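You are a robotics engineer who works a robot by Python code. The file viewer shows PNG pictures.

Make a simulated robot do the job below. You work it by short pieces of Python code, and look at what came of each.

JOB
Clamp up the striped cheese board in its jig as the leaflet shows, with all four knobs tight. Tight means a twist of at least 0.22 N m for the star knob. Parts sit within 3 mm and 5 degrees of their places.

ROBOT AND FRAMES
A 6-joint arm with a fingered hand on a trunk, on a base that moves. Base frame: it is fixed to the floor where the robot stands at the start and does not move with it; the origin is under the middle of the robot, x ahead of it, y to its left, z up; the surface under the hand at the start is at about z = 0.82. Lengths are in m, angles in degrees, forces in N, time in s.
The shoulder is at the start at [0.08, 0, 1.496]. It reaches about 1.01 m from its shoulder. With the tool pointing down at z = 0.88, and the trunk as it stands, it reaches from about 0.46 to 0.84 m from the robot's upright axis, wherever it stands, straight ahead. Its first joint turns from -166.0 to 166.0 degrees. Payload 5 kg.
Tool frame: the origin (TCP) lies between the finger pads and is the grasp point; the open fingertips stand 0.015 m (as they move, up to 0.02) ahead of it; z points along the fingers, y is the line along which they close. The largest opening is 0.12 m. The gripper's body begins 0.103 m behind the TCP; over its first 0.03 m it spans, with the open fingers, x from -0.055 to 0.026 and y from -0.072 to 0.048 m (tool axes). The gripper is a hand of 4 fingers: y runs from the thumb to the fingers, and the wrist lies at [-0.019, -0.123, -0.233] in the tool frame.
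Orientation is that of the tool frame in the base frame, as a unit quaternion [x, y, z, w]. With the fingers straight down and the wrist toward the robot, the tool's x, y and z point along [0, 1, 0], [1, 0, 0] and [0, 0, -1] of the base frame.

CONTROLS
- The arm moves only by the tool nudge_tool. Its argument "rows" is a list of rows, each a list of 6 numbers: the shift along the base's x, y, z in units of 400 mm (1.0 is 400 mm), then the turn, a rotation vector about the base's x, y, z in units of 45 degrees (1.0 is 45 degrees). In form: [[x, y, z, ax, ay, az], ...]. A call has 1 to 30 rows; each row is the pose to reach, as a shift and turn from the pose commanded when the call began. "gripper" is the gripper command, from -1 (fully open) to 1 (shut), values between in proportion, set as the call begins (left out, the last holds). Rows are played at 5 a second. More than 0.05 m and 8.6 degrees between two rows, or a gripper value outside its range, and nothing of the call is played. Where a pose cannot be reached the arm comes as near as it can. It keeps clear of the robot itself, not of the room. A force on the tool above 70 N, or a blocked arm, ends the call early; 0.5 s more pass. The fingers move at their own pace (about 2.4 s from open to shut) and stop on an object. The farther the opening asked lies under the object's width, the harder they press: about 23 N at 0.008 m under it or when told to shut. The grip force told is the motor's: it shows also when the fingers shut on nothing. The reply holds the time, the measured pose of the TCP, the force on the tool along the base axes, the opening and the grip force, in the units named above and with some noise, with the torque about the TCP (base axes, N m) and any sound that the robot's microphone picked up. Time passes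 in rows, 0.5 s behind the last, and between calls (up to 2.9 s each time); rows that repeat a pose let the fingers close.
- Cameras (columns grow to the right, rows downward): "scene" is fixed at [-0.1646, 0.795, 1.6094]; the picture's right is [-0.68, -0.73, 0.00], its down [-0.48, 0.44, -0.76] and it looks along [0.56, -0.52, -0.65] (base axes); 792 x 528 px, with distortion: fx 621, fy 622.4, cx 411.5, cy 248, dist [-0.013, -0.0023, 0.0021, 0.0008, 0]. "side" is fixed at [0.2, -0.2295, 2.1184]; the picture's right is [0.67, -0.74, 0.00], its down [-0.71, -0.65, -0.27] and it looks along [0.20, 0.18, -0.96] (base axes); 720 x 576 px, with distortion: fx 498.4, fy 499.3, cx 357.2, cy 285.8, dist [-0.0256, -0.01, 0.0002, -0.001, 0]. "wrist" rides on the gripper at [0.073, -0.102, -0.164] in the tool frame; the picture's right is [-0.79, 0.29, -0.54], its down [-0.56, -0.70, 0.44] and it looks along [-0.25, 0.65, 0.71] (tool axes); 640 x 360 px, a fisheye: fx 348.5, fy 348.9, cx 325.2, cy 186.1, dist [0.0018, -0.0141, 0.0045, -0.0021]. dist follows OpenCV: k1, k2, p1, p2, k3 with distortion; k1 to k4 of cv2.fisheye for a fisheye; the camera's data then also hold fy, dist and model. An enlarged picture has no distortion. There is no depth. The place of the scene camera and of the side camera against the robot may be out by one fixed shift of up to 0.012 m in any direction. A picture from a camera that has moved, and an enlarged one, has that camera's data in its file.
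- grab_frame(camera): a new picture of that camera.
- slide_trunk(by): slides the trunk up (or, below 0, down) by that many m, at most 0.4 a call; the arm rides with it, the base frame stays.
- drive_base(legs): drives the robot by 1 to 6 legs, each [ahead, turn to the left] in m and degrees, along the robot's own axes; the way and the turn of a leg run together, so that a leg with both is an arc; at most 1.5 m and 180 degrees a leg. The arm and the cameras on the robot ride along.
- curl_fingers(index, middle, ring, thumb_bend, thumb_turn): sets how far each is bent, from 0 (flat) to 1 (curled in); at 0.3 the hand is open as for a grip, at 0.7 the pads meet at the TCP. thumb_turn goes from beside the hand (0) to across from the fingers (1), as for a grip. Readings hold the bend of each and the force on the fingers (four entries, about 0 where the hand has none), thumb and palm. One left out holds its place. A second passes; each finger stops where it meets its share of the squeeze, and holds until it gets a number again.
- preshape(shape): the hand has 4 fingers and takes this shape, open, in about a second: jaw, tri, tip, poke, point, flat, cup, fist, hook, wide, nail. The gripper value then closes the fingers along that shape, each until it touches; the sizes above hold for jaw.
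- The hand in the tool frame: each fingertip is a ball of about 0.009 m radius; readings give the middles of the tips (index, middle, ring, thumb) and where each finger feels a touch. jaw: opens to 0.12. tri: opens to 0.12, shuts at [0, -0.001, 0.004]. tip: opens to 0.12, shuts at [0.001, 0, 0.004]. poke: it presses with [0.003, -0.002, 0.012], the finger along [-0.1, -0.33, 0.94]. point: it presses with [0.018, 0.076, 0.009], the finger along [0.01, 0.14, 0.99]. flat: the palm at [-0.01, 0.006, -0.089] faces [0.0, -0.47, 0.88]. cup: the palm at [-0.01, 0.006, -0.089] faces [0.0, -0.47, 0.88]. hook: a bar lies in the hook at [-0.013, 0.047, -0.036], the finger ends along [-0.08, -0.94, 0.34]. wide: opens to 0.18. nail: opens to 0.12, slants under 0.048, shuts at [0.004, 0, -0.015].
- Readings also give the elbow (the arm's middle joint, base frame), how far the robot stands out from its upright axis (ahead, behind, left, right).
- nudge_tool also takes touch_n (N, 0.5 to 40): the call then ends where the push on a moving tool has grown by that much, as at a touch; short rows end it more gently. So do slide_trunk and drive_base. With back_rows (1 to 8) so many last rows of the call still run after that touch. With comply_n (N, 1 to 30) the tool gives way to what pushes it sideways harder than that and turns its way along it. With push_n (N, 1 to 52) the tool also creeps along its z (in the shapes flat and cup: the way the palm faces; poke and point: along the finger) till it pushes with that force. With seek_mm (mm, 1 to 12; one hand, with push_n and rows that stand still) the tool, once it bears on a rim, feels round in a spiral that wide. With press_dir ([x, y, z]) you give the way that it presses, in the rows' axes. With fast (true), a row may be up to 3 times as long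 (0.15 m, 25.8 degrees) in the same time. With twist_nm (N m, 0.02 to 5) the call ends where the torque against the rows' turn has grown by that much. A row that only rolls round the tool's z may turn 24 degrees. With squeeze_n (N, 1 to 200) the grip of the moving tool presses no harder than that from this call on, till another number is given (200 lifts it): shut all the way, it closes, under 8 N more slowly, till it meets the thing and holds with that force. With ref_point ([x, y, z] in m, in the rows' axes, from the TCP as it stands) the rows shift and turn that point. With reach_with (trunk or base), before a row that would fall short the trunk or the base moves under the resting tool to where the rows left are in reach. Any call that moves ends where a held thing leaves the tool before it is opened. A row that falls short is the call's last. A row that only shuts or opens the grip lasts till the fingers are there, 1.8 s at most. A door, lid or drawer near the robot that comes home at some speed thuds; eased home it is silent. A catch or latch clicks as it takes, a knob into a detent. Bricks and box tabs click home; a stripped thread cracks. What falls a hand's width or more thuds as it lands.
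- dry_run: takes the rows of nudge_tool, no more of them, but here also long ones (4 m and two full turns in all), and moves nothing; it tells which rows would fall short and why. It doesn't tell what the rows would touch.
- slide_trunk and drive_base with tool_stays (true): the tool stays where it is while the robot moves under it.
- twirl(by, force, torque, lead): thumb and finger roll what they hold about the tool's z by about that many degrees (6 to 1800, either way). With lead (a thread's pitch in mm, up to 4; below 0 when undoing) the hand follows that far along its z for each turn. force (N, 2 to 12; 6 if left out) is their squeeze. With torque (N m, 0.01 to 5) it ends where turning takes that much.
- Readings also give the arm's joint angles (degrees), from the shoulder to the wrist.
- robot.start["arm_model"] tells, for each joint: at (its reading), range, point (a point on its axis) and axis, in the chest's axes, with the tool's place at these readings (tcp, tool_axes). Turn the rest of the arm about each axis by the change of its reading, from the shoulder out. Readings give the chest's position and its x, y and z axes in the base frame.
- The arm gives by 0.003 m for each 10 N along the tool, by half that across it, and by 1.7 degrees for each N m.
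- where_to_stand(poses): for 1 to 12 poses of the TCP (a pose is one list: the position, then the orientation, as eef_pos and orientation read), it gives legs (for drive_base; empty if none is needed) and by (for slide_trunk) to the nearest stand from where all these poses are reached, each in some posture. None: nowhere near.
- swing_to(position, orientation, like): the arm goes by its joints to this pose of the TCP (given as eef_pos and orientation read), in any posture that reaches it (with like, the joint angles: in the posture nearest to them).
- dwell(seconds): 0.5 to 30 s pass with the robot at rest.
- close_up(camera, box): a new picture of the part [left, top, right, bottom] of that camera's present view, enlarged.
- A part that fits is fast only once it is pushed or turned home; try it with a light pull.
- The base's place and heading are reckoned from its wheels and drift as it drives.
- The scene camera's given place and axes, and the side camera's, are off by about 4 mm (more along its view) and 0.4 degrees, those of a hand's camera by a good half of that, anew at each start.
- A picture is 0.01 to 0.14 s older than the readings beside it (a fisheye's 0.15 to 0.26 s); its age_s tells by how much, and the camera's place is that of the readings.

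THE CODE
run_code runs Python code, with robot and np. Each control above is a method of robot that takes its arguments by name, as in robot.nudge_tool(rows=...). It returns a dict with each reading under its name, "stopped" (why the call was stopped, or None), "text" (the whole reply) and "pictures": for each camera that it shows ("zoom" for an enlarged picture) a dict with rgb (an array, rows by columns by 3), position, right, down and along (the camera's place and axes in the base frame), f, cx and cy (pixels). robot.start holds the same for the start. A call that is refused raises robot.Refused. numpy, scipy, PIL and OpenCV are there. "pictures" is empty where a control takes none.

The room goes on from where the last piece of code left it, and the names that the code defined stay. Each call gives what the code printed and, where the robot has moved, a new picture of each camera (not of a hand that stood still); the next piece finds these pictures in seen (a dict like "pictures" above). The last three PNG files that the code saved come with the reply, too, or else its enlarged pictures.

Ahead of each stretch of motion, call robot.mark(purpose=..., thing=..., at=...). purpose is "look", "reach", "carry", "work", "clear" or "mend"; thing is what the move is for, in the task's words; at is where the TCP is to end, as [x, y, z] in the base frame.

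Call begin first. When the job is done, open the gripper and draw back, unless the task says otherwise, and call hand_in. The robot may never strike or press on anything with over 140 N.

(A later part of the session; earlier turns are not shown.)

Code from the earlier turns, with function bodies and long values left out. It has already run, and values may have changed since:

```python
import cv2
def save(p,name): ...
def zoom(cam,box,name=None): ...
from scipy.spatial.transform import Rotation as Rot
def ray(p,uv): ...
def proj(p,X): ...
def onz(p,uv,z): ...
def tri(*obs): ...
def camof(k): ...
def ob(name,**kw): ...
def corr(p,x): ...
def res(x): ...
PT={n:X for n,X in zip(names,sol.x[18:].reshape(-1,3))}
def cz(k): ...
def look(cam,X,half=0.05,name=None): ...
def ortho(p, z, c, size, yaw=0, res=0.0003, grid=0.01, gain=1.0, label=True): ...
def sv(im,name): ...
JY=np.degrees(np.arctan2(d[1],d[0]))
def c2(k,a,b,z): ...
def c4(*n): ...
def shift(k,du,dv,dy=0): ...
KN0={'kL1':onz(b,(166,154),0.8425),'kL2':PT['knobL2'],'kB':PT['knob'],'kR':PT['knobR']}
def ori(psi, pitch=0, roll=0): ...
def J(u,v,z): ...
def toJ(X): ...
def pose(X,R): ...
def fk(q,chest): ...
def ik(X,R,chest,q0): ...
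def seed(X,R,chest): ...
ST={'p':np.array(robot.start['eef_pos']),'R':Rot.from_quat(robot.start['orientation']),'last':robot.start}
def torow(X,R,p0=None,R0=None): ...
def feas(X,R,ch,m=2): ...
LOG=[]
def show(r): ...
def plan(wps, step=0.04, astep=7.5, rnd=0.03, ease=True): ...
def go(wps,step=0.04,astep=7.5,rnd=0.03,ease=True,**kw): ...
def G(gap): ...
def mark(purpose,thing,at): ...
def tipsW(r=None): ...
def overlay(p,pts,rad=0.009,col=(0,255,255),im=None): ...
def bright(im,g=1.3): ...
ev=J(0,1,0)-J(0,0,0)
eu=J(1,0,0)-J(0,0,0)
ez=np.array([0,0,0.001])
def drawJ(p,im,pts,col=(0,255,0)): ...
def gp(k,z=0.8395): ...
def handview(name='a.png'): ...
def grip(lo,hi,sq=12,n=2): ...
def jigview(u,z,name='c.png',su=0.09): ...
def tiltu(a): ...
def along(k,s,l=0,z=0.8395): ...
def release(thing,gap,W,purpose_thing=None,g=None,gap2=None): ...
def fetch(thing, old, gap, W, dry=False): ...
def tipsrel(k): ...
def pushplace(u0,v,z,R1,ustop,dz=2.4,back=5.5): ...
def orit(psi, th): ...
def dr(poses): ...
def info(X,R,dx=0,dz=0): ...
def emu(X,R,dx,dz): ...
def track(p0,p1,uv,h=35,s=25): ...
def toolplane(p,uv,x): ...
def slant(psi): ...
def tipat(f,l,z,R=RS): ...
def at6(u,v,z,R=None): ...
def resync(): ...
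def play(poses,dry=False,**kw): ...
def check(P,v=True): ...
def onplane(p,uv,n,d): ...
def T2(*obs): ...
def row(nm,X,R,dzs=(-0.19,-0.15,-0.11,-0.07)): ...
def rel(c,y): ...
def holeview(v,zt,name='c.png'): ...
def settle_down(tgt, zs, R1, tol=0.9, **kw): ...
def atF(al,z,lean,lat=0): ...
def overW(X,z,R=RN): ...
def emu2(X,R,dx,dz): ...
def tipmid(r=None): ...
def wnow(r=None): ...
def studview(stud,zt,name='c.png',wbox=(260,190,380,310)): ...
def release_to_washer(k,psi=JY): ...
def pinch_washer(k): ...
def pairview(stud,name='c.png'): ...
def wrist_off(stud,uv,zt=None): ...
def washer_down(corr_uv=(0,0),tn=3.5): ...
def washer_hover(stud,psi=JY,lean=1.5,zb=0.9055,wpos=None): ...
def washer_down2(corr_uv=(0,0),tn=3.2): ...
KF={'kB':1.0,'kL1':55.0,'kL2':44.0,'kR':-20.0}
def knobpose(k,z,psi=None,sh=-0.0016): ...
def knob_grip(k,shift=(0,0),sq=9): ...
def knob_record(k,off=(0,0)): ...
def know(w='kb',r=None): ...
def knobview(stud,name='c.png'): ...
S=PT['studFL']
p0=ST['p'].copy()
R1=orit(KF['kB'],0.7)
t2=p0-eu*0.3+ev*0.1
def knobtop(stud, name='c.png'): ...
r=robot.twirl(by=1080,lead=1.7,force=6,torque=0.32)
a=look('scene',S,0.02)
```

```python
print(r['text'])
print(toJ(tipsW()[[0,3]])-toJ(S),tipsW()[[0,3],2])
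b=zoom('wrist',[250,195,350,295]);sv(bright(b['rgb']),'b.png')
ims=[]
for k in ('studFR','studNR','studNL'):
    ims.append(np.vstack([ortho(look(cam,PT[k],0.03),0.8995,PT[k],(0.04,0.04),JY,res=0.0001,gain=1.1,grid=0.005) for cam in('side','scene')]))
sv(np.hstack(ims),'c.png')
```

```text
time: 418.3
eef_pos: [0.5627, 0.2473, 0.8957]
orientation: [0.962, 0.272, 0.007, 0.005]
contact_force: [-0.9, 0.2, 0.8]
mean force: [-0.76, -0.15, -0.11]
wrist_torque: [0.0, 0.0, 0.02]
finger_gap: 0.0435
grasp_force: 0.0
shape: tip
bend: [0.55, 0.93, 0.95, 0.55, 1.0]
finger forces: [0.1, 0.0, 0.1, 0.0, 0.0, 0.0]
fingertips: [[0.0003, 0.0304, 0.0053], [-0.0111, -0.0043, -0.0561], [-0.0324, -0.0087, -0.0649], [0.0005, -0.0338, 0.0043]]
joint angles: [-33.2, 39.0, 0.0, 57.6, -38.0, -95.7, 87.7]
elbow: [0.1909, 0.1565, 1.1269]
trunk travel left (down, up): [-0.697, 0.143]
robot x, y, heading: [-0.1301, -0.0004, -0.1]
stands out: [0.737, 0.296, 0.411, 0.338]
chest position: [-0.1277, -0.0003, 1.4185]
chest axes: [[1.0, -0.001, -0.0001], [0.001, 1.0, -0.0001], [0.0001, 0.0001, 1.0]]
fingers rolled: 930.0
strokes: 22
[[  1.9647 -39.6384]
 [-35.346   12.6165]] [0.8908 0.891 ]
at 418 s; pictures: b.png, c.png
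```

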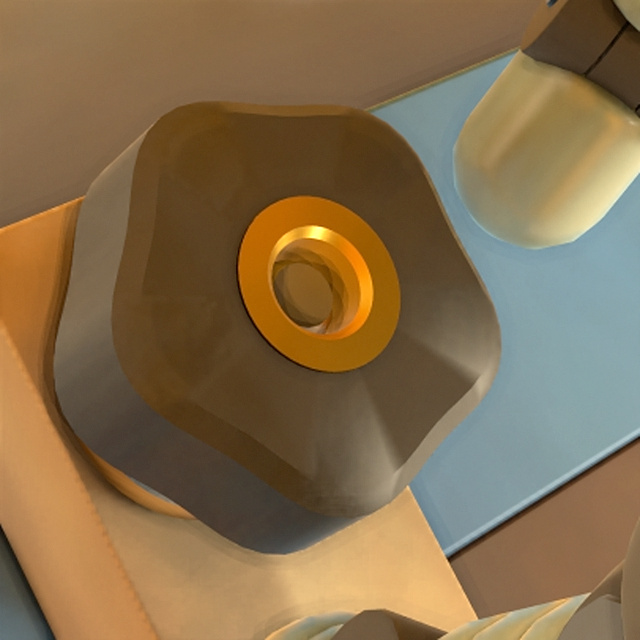

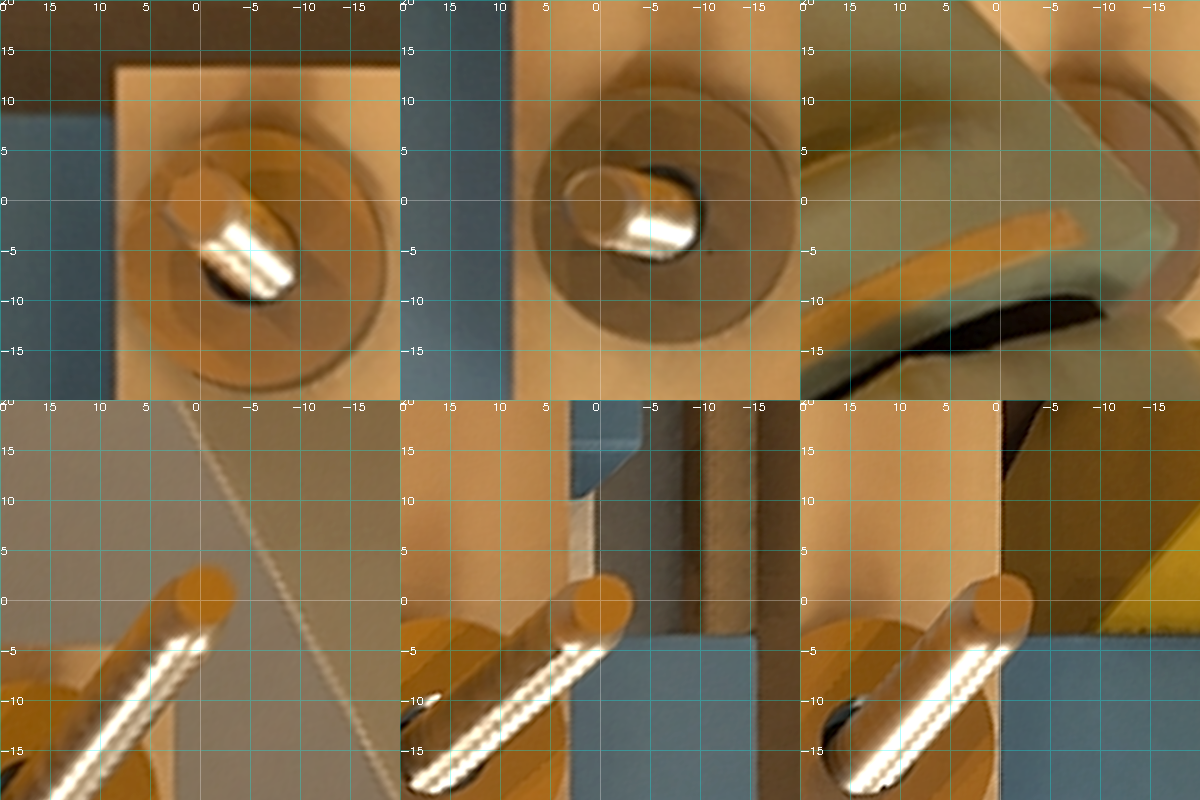

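```python
ezv=np.array([0,0,1.])
Xs=onplane(b,(305,288),ezv,0.8995);print('stud by wrist cam',toJ(Xs)-toJ(S))
for z in (0.901,0.902,0.903,0.904,0.905): print(z,((onplane(b,(320,284),ezv,z)-Xs)[:2]*1000).round(2))
C=onplane(b,(320,284),ezv,0.902)
for uv in ((178,106),(368,114),(497,358),(372,508),(122,352)):
    X=onplane(b,uv,ezv,0.8985)-C;print(np.degrees(np.arctan2(X[1],X[0])).round(0),(np.degrees(np.arctan2(X[1],X[0]))%72).round(0),(np.linalg.norm(X[:2])*1000).round(1))
def outline_fit(p,S,z,name=None):
    o=ortho(p,z,S,(0.06,0.06),0,res=0.0001,gain=1.4,grid=0.01);return o
sv(outline_fit(b,C,0.8985),'b.png')
```

```text
stud by wrist cam [-1.0674 -0.6091]
0.901 [-0.45 -0.57]
0.902 [-0.51  0.15]
0.903 [-0.56  0.88]
0.904 [-0.62  1.6 ]
0.905 [-0.67  2.32]
2.0 2.0 20.9
-56.0 16.0 21.7
-133.0 11.0 21.3
165.0 21.0 19.8
79.0 7.0 19.1
at 418 s; pictures: b.png
```

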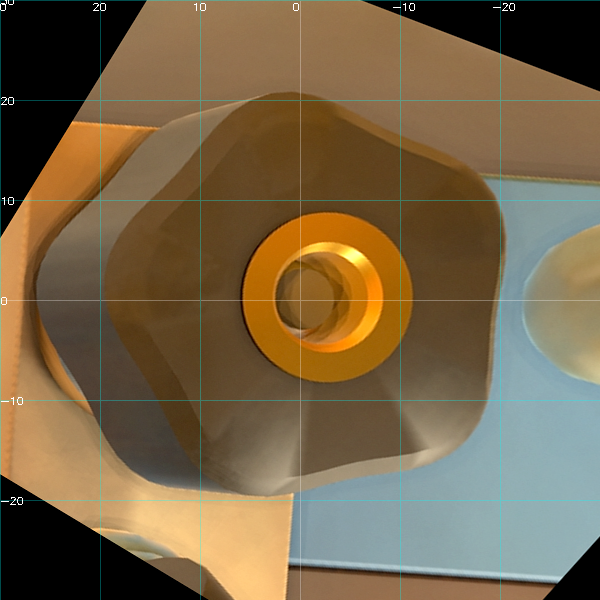

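```python
def tighten(stud,psi,off=(0,0),sq=20,tw=0.30,maxdeg=45,z=0.8975,move=True):
    S=PT[stud];c=np.array([S[0],S[1],z])+eu*off[0]+ev*off[1]
    resync()
    mark('work','star knob',c)
    if move:
        P=plan([(c,ori(psi))],step=0.012,astep=7.5)
        r=play(P,gripper=G(0.048),touch_n=6)
        print('tips',(toJ(tipsW()[[0,3]])-toJ(S)).round(1),tipsW()[[0,3],2])
        if r['stopped']: return r
    resync();c=ST['p'].copy();R0=ST['R']
    r=play([(c,R0)]*2,gripper=1,squeeze_n=sq)
    angs=np.arange(3,maxdeg+0.1,3)
    r=play([(c,Rot.from_euler('z',-x,degrees=True)*R0) for x in angs],twist_nm=tw)
    e=np.degrees((Rot.from_quat(r['orientation'])*R0.inv()).as_rotvec())[2]
    print('turned',e.round(1),'tips',(np.array(r['fingertips'])[[0,3]]*1000).round(1).tolist());resync();return r
r=tighten('studFL',-26,off=(-0.7,-0.4))
print(r['text'][:300])
b=zoom('wrist',[265,185,385,305]);sv(bright(b['rgb']),'b.png')
```

```text
t 419.9 stop: None pos [0.5796 0.2619 0.8977] dcmd [0.5 1.  0.2] [-0.2  0.1 -0.1] F [-0.6, -0.1, -0.1] T [0.06, -0.01, -0.01] gap 0.0462 grip 0.0 ff [0.1, 0.0, 0.1, 0.0, 0.1, 0.1]
    {"joints allow a turn about the tool's z of": [50.0, -130.0]}
tips [[ 30.  -11.3]
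 [-31.7  13.7]] [0.8926 0.8939]
t 421.6 stop: None pos [0.5792 0.2623 0.8972] dcmd [-0.4  0.4 -0.5] [ 0.2 -0.  -0.2] F [-0.6, 0.7, 0.6] T [0.02, 0.02, -0.05] gap 0.0302 grip 20.4 ff [18.8, 0.0, 0.1, 0.0, 19.6, 0.0]
    {'mean force': [-0.07, -0.05, 0.01], 'touch': [[0.0004, 0.0167, 0.0048], None, None, [0.0, -0.0197, 0.0048]], "joints allow a turn about the tool's z of": [50.0, -130.0]}
t 423.4 stop: stopped in row 6: the torque grew by the amount asked; the commanded pose is now the measured one pos [0.5807 0.2615 0.8973] dcmd [0. 0. 0.] [0. 0. 0.] F [0.0, 1.0, -0.2] T [-0.01, -0.02, 0.36] gap 0.0292 grip 19.8 ff [21.5, 0.1, 0.0, 0.0, 22.0, 0.0]
    {'touch': [[0.0007, 0.017, 0.0052], None, None, [-0.003, -0.0201, 0.0024]], "joints allow a turn about the tool's z of": [30.0, -140.0], 'stopped in row 6': 'the torque grew by the amount asked; the commanded pose is now the measured one'}
turned -13.3 tips [[1.1, 21.8, 4.5], [-3.6, -27.6, 3.0]]
time: 423.4
eef_pos: [0.5807, 0.2615, 0.8973]
orientation: [0.904, 0.427, 0.001, 0.002]
contact_force: [0.0, 1.0, -0.2]
wrist_torque: [-0.01, -0.02, 0.36]
finger_gap: 0.0292
grasp_force: 19.8
shape: tip
bend: [0.61, 1.0, 1.0, 0.59, 1.0]
finger forces: [21.5, 0.1, 0.0, 0.0, 22.0, 0.0]
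fingertips: [[0
at 423 s; pictures: scene, wrist, side, b.png
```

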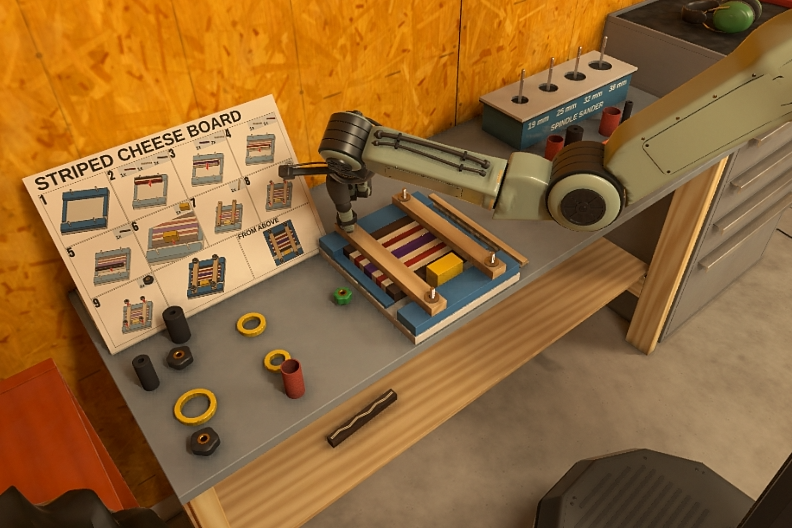

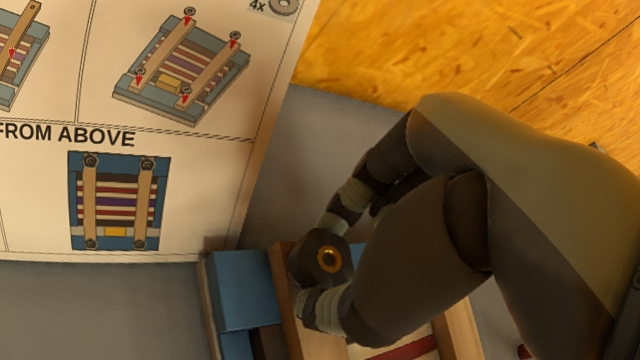

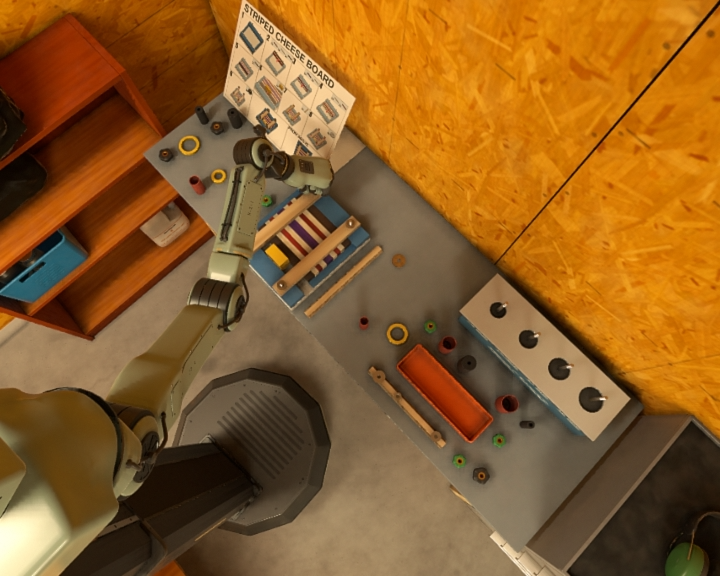

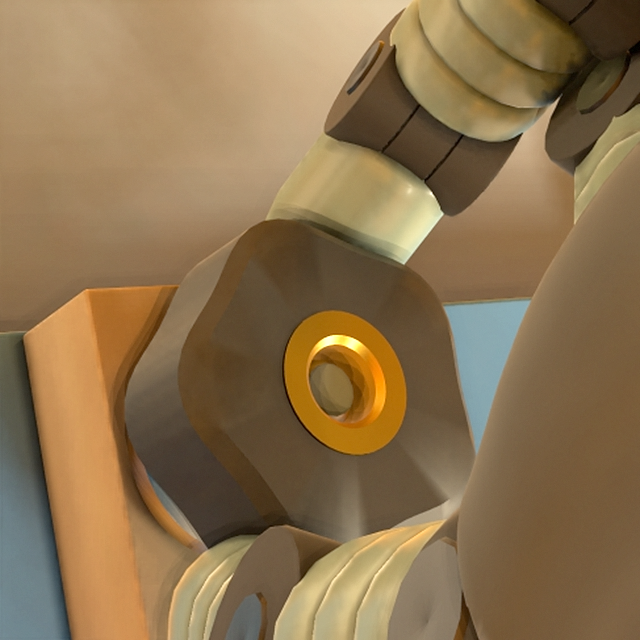

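```python
def emu3(X,R,dz):
    X=np.array(X,float)-[0,0,dz]
    a=np.arctan2(X[1],X[0]+0.05)
    t=dr([(np.array([0.5,0.15,max(X[2],0.93)]),ori(0)),(np.array([-0.05+0.58*np.cos(a),0.58*np.sin(a),X[2]]),ori(np.degrees(a))),(X,R)])
    if t.startswith('every'): return '.'
    if 'row 3' not in t and ', 3' not in t: return '?'
    return 'B' if 'body' in t else 'S' if 'stretched' in t else 'W' if 'joint 5' in t else 'E'
for dz in (0,-0.04,-0.08,-0.12,-0.16,-0.19,-0.22,-0.25):
    s='dz %.2f: '%dz
    for k in ('kL1','kL2','kR'):
        g,R=knobpose(k,0.838);s+=k+' '+emu3(g,R,dz)+emu3(g+ez*90,R,dz)
        q,e,el,elw=info(g,R,-0.128,-0.076+dz);s+='(%3.0f) '%q[2]
    for k in ('studFR','studNL','studNR'):
        s+=k[4:]+' '+''.join(emu3([PT[k][0],PT[k][1],0.90],ori(d),dz) for d in (-40,-20,0,20,45))+'/'+''.join(emu3([PT[k][0],PT[k][1],0.935],ori(d),dz) for d in (0,20,45))+'  '
    print(s)
ims=[ortho(look(cam,[0.47,0.62,0.84],0.2),0.8425,[0.47,0.62,0],(0.40,0.36),0,res=0.0006,gain=1.2,grid=0.02) for cam in('side','scene')]
sv(np.hstack(ims),'b.png')
```

```text
dz 0.00: kL1 S.( 12) kL2 SS( 12) kR ..( 69) FR ...../...  NL ...../...  NR ...../...  
dz -0.04: kL1 ..( 31) kL2 SS( 12) kR ..( 75) FR ...../...  NL ...../...  NR ...../...  
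dz -0.08: kL1 ..( 43) kL2 SS( 12) kR ..( 80) FR ...../...  NL W..../...  NR W..../...  
dz -0.12: kL1 ..( 50) kL2 S.( 12) kR ..( 85) FR ...../...  NL W..../...  NR W..../...  
dz -0.16: kL1 ..( 55) kL2 S.( 12) kR ..( 88) FR ...../...  NL WW.../WWW  NR WW.../WWW  
dz -0.19: kL1 ..( 58) kL2 ..( 12) kR .?( 91) FR ...../...  NL WWWW./WWW  NR WWWWW/WWW  
dz -0.22: kL1 .?( 61) kL2 .?( 25) kR .W( 92) FR ...../???  NL WWWWW/WWW  NR WWWWW/WWW  
dz -0.25: kL1 .W( 62) kL2 .?( 30) kR .W( 94) FR W????/WWW  NL WWWWW/WWW  NR WWWWW/WWW
at 423 s; pictures: scene, wrist, side, b.png
```

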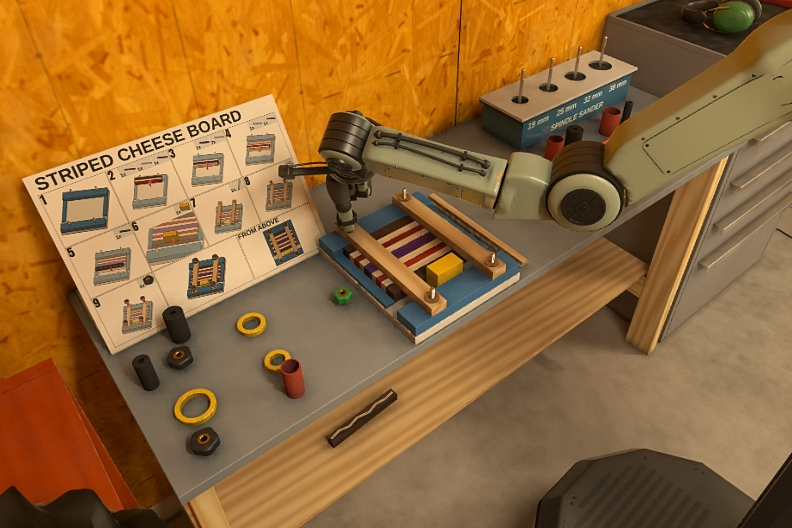

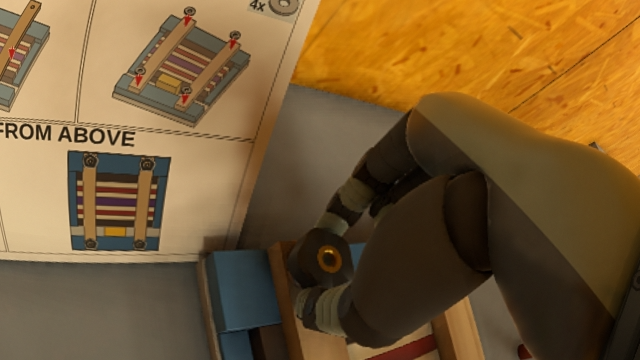

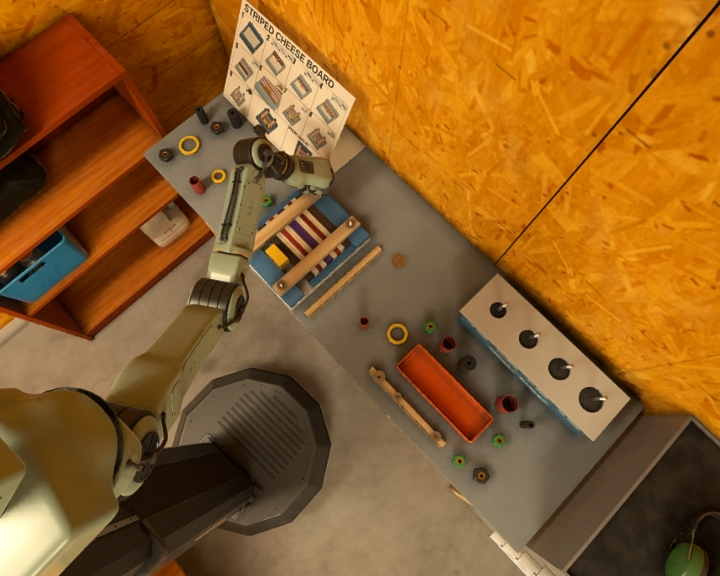

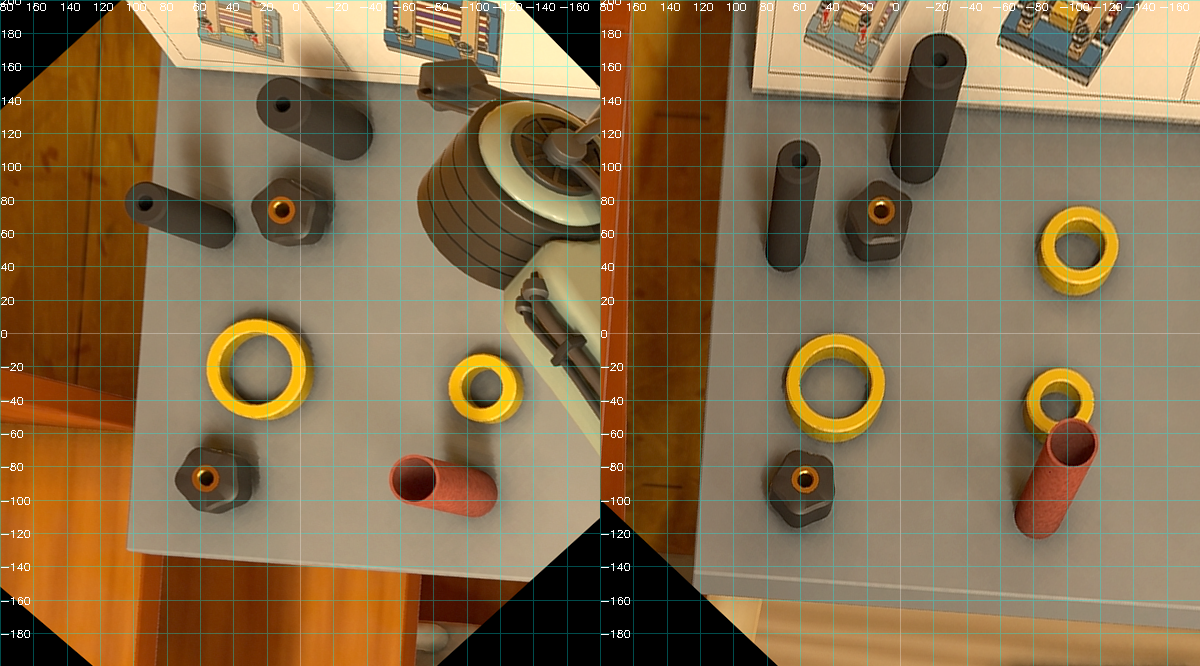

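```python
r418=[x for x in LOG if abs(x['time']-418.3)<0.05][0];R418=Rot.from_quat(r418['orientation']);p418=np.array(r418['eef_pos']);xa=R418.apply([1,0,0])
for nm_,uv,x in (('ring DIP',(591,190),-0.043),('ring PIP',(645,135),-0.047),('ring DIP bottom',(586,217),-0.043)):
    X=onplane(a,uv,xa,p418@xa+x);print(nm_,(R418.inv().apply(X-p418)*1000).round(0))
resync();p0=ST['p'].copy();R0=ST['R']
g,RK=knobpose('kL2',0.8385)
h=g+ez*(205+34)
P=plan([(p0+ez*40,R0),(np.array([0.535,0.42,1.02]),orit(5,1)),(h,RK)],rnd=0.025,step=0.045)
check(P);t=dr(P);print(t)
if t.startswith('every'):
    mark('clear','star knob',p0+ez*40)
    r=play([(p0,R0)]*2,gripper=G(0.047))
    mark('reach','star knob',g)
    r=play(P)
    print(rel(KN0['kL2'],KF['kL2'])[[0,3]])
a1=look('scene',PT['studFL'],0.03); sv(bright(a1['rgb']),'a.png')
```

```text
ring DIP [-43.  -3. -45.]
ring PIP [-47.  38. -37.]
ring DIP bottom [-43.  -9. -39.]
rows 14 elbow j 29..80 wrist 91 err 0.0 elbow x rel 0.295 z 1.112
every row is in reach
t 425.9 stop: None pos [0.5815 0.2628 0.8964] dcmd [ 0.8  1.3 -0.9] [-0.   0.1 -0.5] F [0.6, 0.1, -0.1] T [-0.02, 0.01, -0.03] gap 0.0477 grip 0.1 ff [0.0, 0.0, 0.1, 0.0, 0.0, 0.1]
    {'mean force': [0.29, 0.18, -0.23], "joints allow a turn about the tool's z of": [30.0, -140.0]}
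t 429.3 stop: None pos [0.5417 0.6321 1.0771] dcmd [-0.9  2.2 -0.4] [-0.5 -0.  -0.5] F [-0.5, 0.7, 0.6] T [0.0, -0.01, 0.01] gap 0.0477 grip 0.0 ff [0.0, 0.0, 0.0, 0.0, 0.1, 0.0]
    {"joints allow a turn about the tool's z of": [20.0, -10.0]}
[[ 31.4719   1.3395   1.0722]
 [-35.4457   2.9557   1.0735]]
at 429 s; pictures: scene, wrist, side, a.png
```

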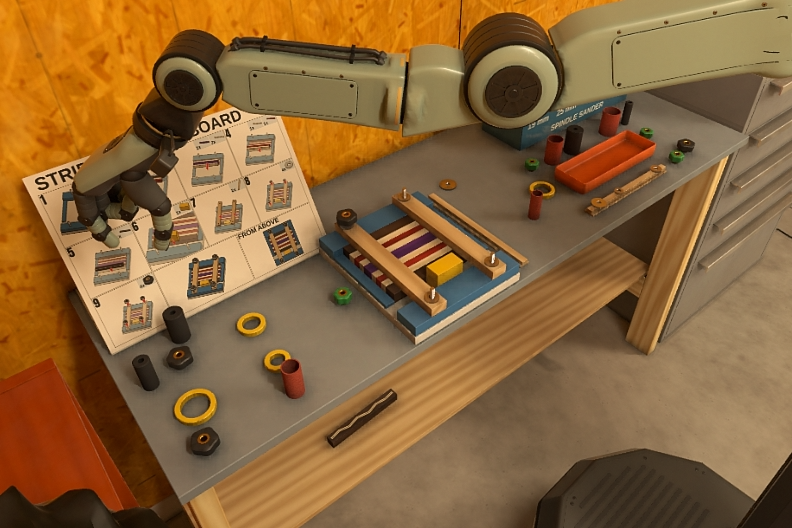

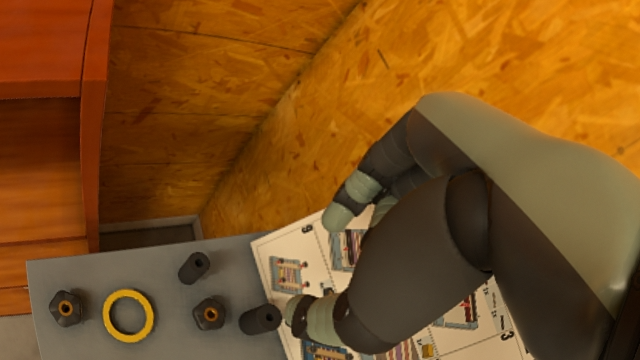

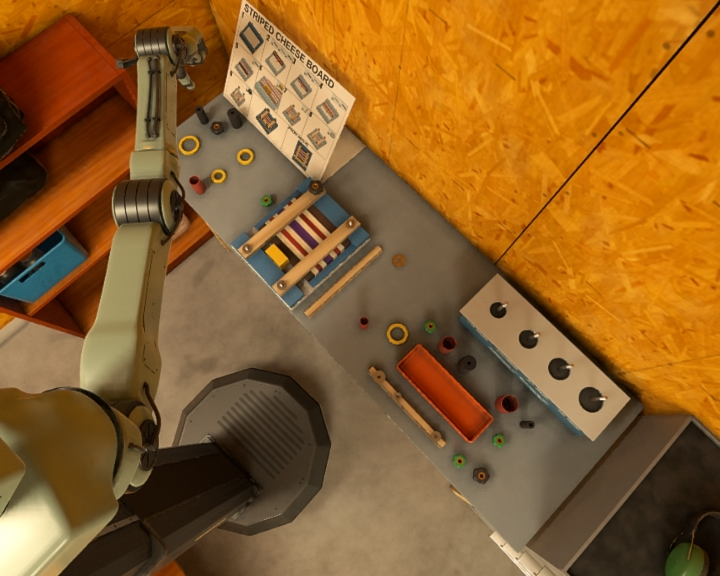

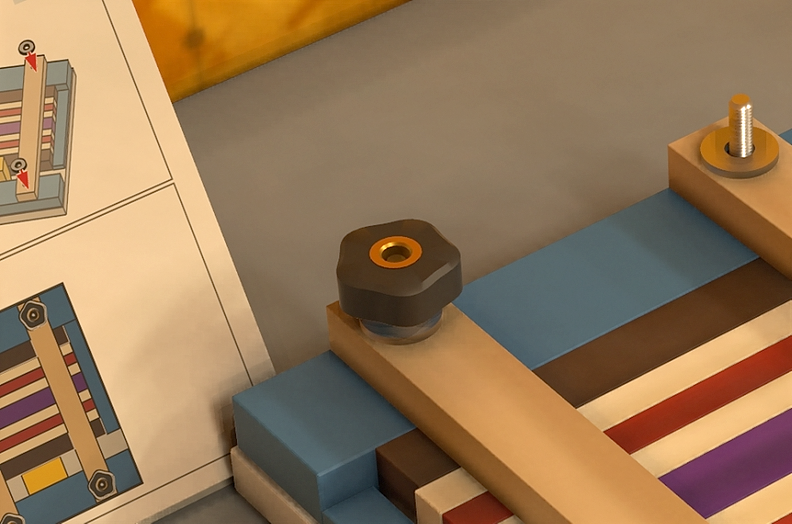

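```python
def rolled(psi,th,lean=1.2):
    a_=np.radians(psi);return Rot.from_rotvec(np.array([np.cos(a_),np.sin(a_),0])*np.radians(-th))*orit(psi,lean)
tipc=np.array([0.0003,0,0.0045])
def knobpose2(k,ztip,th,sh=-0.0016):
    a_=np.radians(KF[k]);R=rolled(KF[k],th)
    return np.array([KN0[k][0]+sh*np.cos(a_),KN0[k][1]+sh*np.sin(a_),ztip])-R.apply(tipc),R
for dz in (-0.20,-0.215,-0.23,-0.245):
    g,R=knobpose2('kL2',0.8355,17)
    q,e,el,elw=info(g,R,-0.128,-0.076+dz);print(dz,q.round(0),round(e,1),elw.round(3),emu3(g,R,dz),emu3(g+ez*30,R,dz))
for psi in (44,20):
    R=rolled(psi,17);X=np.array([PT['studNL'][0],PT['studNL'][1],0.93])
    for dz in (0,-0.03,-0.06):
        q,e,el,elw=info(X,R,-0.128,-0.076+dz);print('NL',psi,dz,q.round(0),emu3(X,R,dz),emu3(X-ez*35,R,dz))
# drums, measured afresh
for nm_,X in (('d1',[0.595,0.6055,0.88]),('d2',[0.538,0.686,0.88])):
    pass
ims=[ortho(look(cam,[0.56,0.64,0.87],0.09),0.88,KN0['kL2'],(0.17,0.17),44,res=0.0003,gain=1.3,grid=0.01) for cam in('side','scene')]
sv(np.hstack(ims),'b.png')
a1=look('scene',ST['p']+ez*35,0.05); sv(overlay(a1,tipsW(),im=bright(a1['rgb'])),'a.png')
```

```text
-0.2 [-51.  73.  12. -24. -49.  11.] 3.5 [0.203 0.312 1.135] S .
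-0.215 [-51.  74.  12. -23. -50.  10.] 1.4 [0.204 0.313 1.128] S .
-0.23 [-51.  73.  16. -22. -54.   9.] 0.0 [0.203 0.312 1.108] . .
-0.245 [-51.  72.  22. -21. -58.   7.] 0.0 [0.202 0.311 1.083] . .
NL 44 0 [-41.  -1. 122. -12. -82. -11.] . .
NL 44 -0.03 [-41.   1. 126. -11. -87. -12.] . .
NL 44 -0.06 [-41.   4. 129. -11. -93. -13.] . .
NL 20 0 [-49.   3. 118. -30. -91.  14.] . .
NL 20 -0.03 [-49.   5. 121. -30. -95.  11.] . .
NL 20 -0.06 [ -49.    8.  124.  -30. -100.    9.] . .
at 429 s; pictures: scene, wrist, side, b.png, a.png
```

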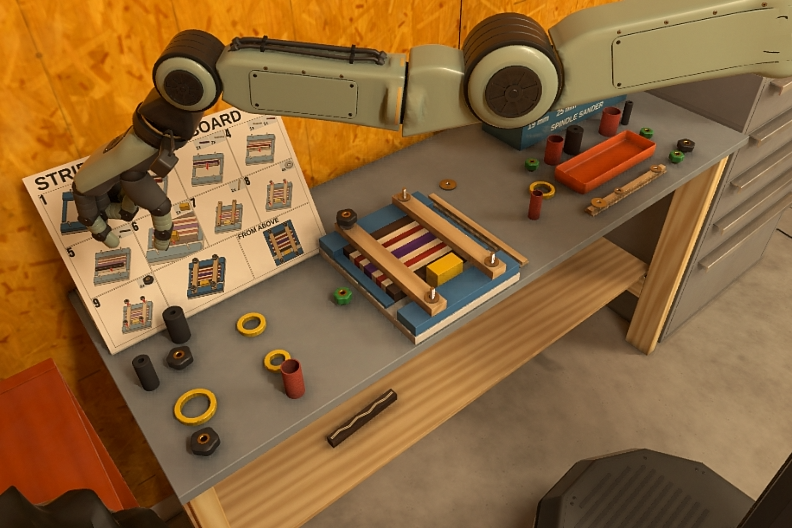

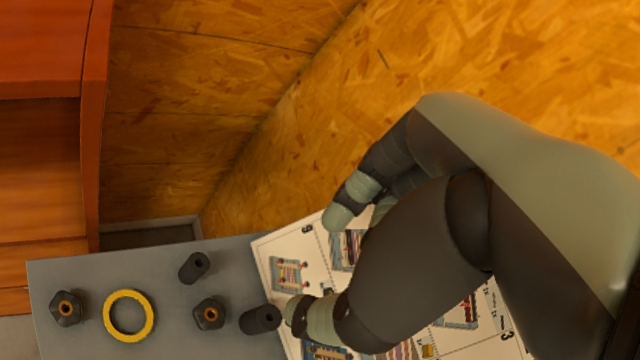

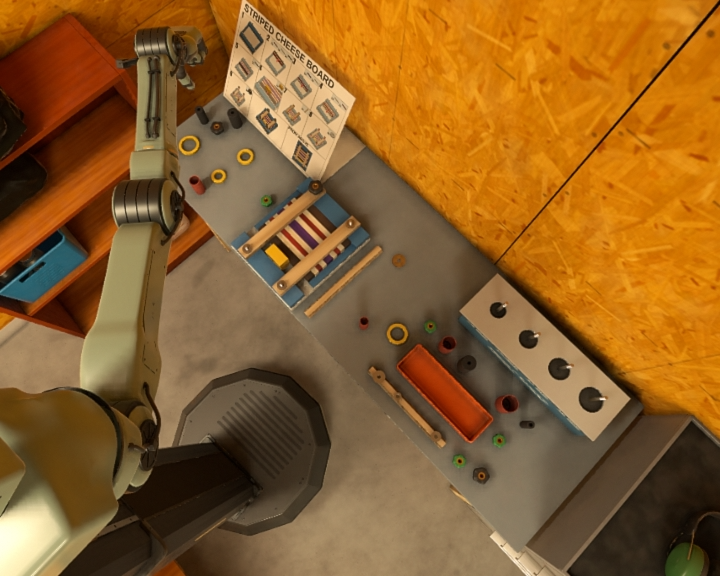

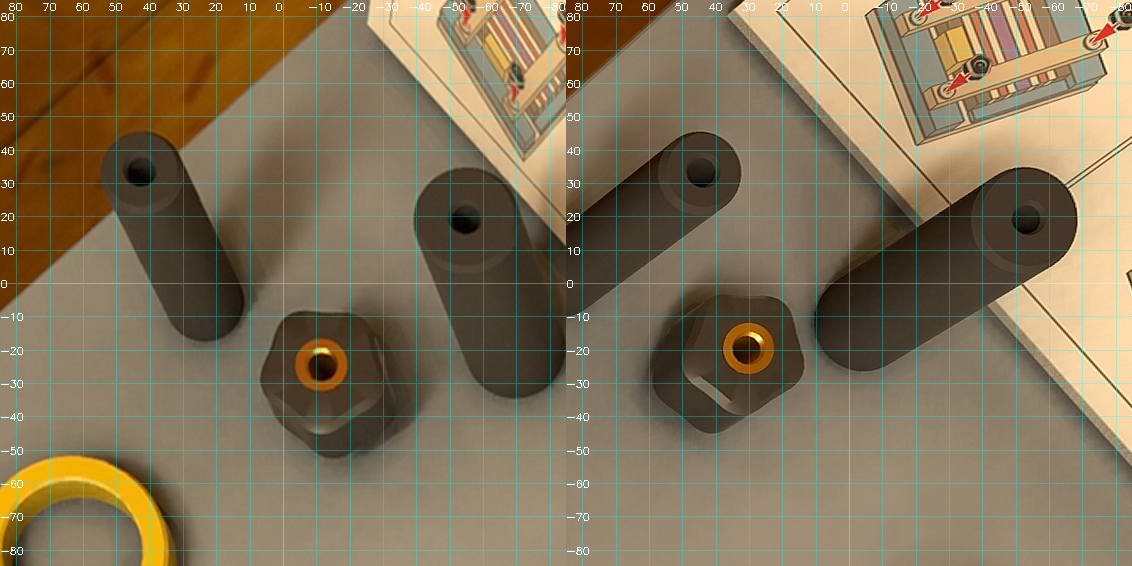

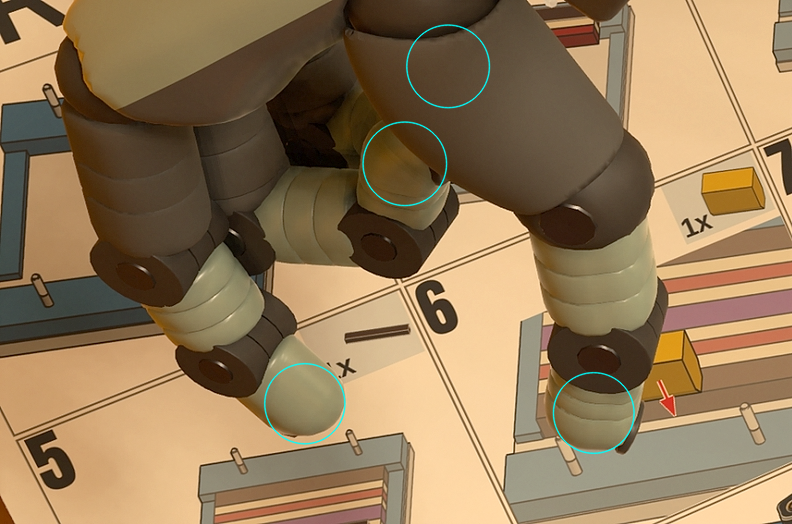

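```python
resync()
g,RK=knobpose2('kL2',0.8355,17)
h=g+ez*244
mark('reach','star knob',g)
P=plan([(h,RK)],astep=7);check(P)
r=play(P)
print(rel(KN0['kL2'],KF['kL2'])[[0,3]])
by=0.864-tipmid()[2]
r=robot.slide_trunk(by=float(by));ST['p']=ST['p']+[0,0,by];show(r)
print(rel(KN0['kL2'],KF['kL2'])[[0,3]],r['chest position'])
a=look('scene',KN0['kL2']+[0,0,0.025],0.06); sv(overlay(a,tipsW()[[0,3]],im=bright(a['rgb'])),'a.png')
b=look('side',KN0['kL2']+[0,0,0.025],0.06); sv(overlay(b,tipsW()[[0,3]],im=bright(b['rgb'])),'b.png')
c=zoom('wrist',[210,130,450,360]); sv(bright(c['rgb']),'c.png')
```

```text
rows 4 elbow j 22..26 wrist 58 err 0.0 elbow x rel 0.330 z 1.314
t 430.5 stop: None pos [0.5432 0.63   1.0837] dcmd [ 1.4 -0.6 -0.2] [ 0.5  0.2 -0.1] F [0.4, 0.2, 0.4] T [-0.03, 0.0, 0.0] gap 0.0477 grip 0.2 ff [0.0, 0.1, 0.1, 0.0, 0.0, 0.0]
    {"joints allow a turn about the tool's z of": [10.0, -10.0]}
[[ 31.137   -2.2528   1.0794]
 [-35.799   -0.9293   1.0799]]
t 433.4 stop: None pos [0.5415 0.6308 0.8697] dcmd [-0.3  0.2  1.5] [ 0.6  0.1 -0.1] F [-0.3, 0.2, 0.3] T [-0.03, -0.06, -0.02] gap 0.0477 grip 0.0 ff [0.0, 0.1, 0.0, 0.0, 0.0, 0.1]
[[ 30.4781  -0.4843   0.8655]
 [-36.459    0.8206   0.8658]] [-0.1287, -0.0001, 1.2014]
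at 433 s; pictures: scene, wrist, side, a.png, b.png, c.png
```

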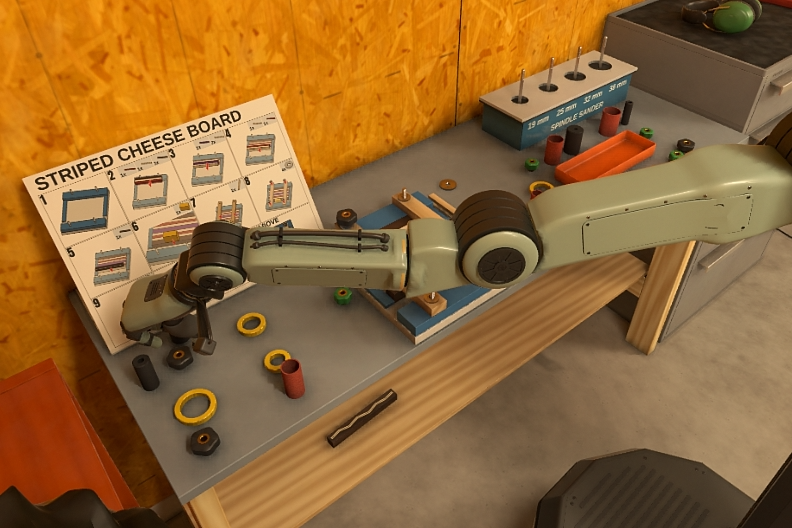

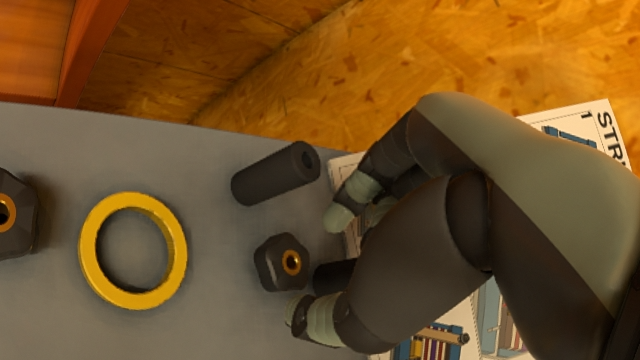

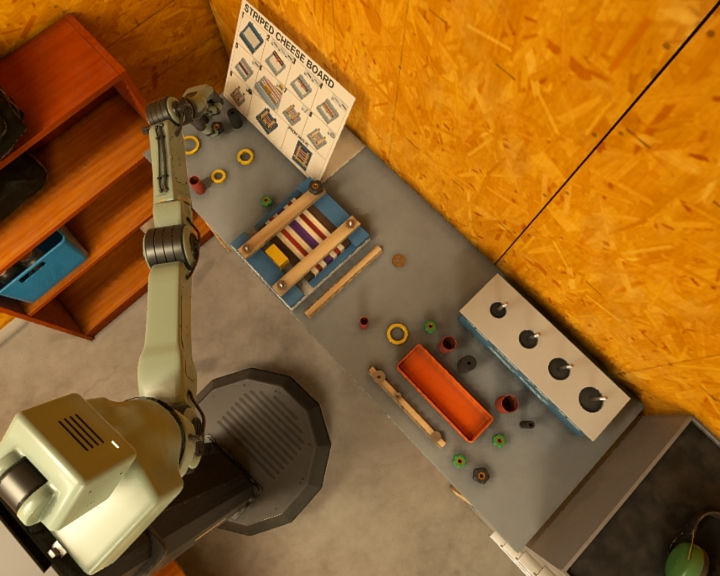

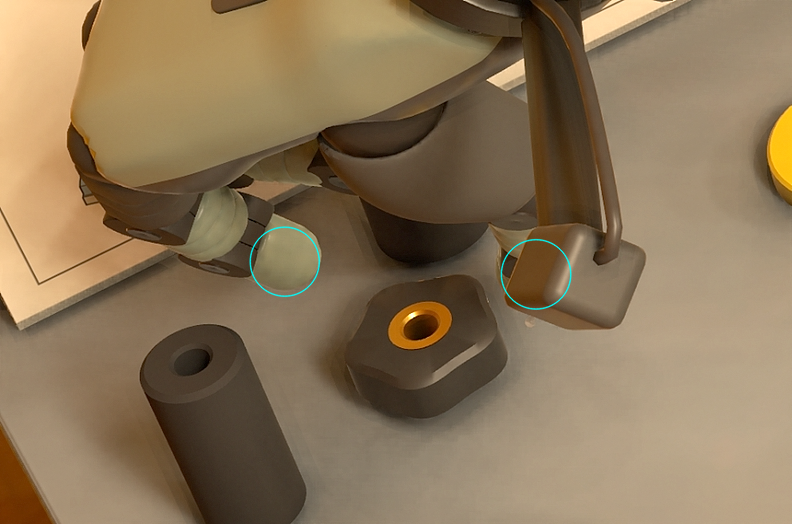

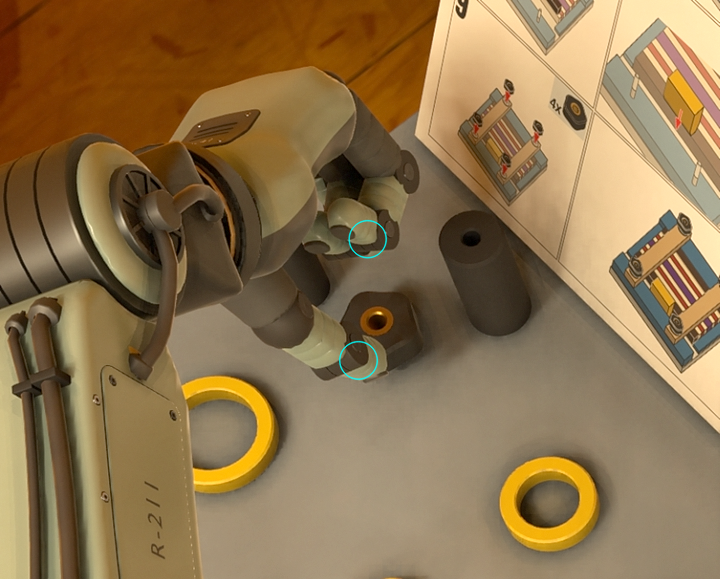

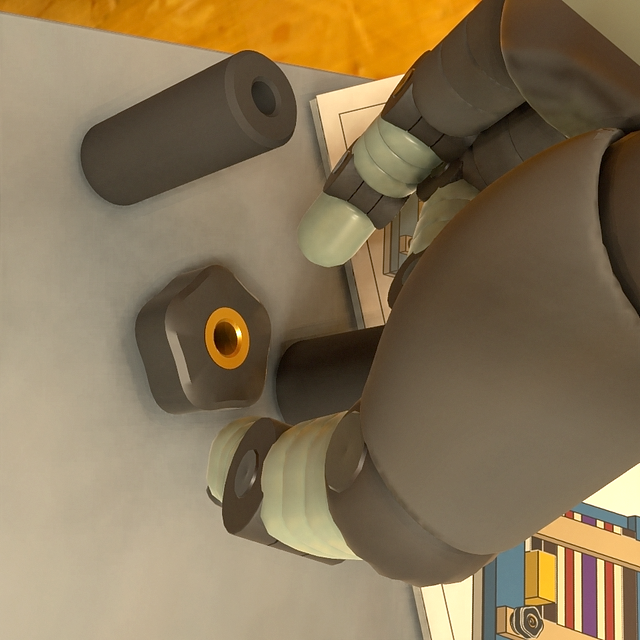

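```python
by=0.8352-tipmid()[2]
r=robot.slide_trunk(by=float(by),touch_n=3);show(r);resync()
print(rel(KN0['kL2'],KF['kL2'])[[0,3]])
if not r['stopped'] or tipmid()[2]<0.837:
    ok=grip(0.028,0.042,sq=9)
    print(rel(KN0['kL2'],KF['kL2'])[[0,3]])
o=ortho(look('side',KN0['kL2'],0.03),0.8425,KN0['kL2'],(0.06,0.06),KF['kL2'],res=0.06/640,gain=1.5,grid=0.005)
o2=ortho(look('scene',KN0['kL2'],0.03),0.8425,KN0['kL2'],(0.06,0.06),KF['kL2'],res=0.06/640,gain=1.5,grid=0.005)
b=zoom('wrist',[265,185,385,305]);ST['wb0']=b
sv(np.hstack([o[:640],o2[:640],bright(b['rgb'])[:o.shape[0]]]),'b.png')
b=look('side',KN0['kL2']+[0,0,0.025],0.06); sv(bright(b['rgb']),'a.png')
```

```text
t 435.9 stop: None pos [0.5417 0.6293 0.8381] dcmd [ -0.1  -1.3 -30.1] [ 0.6  0.1 -0.1] F [-1.1, 0.8, -0.4] T [0.02, 0.01, -0.02] gap 0.0477 grip 0.1 ff [0.1, 0.0, 0.1, 0.0, 0.0, 0.0]
[[ 29.58    -1.7023   0.8339]
 [-37.3571  -0.3974   0.8342]]
t 437.6 stop: None pos [0.5415 0.6291 0.8376] dcmd [-0.2 -0.2 -0.5] [-0.1  0.  -0. ] F [0.5, 0.8, 0.6] T [0.0, 0.0, 0.0] gap 0.0324 grip 9.1 ff [8.8, 0.0, 0.0, 0.0, 8.7, 0.0]
    {'mean force': [-0.01, 0.14, 0.31], 'touch': [[0.0015, 0.0168, 0.005], None, None, [0.0, -0.0204, 0.0043]], "joints allow a turn about the tool's z of": [10.0, -10.0]}
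[[ 20.893   -0.0051   0.8327]
 [-29.5456  -0.7977   0.8339]]
at 438 s; pictures: scene, wrist, side, b.png, a.png
```

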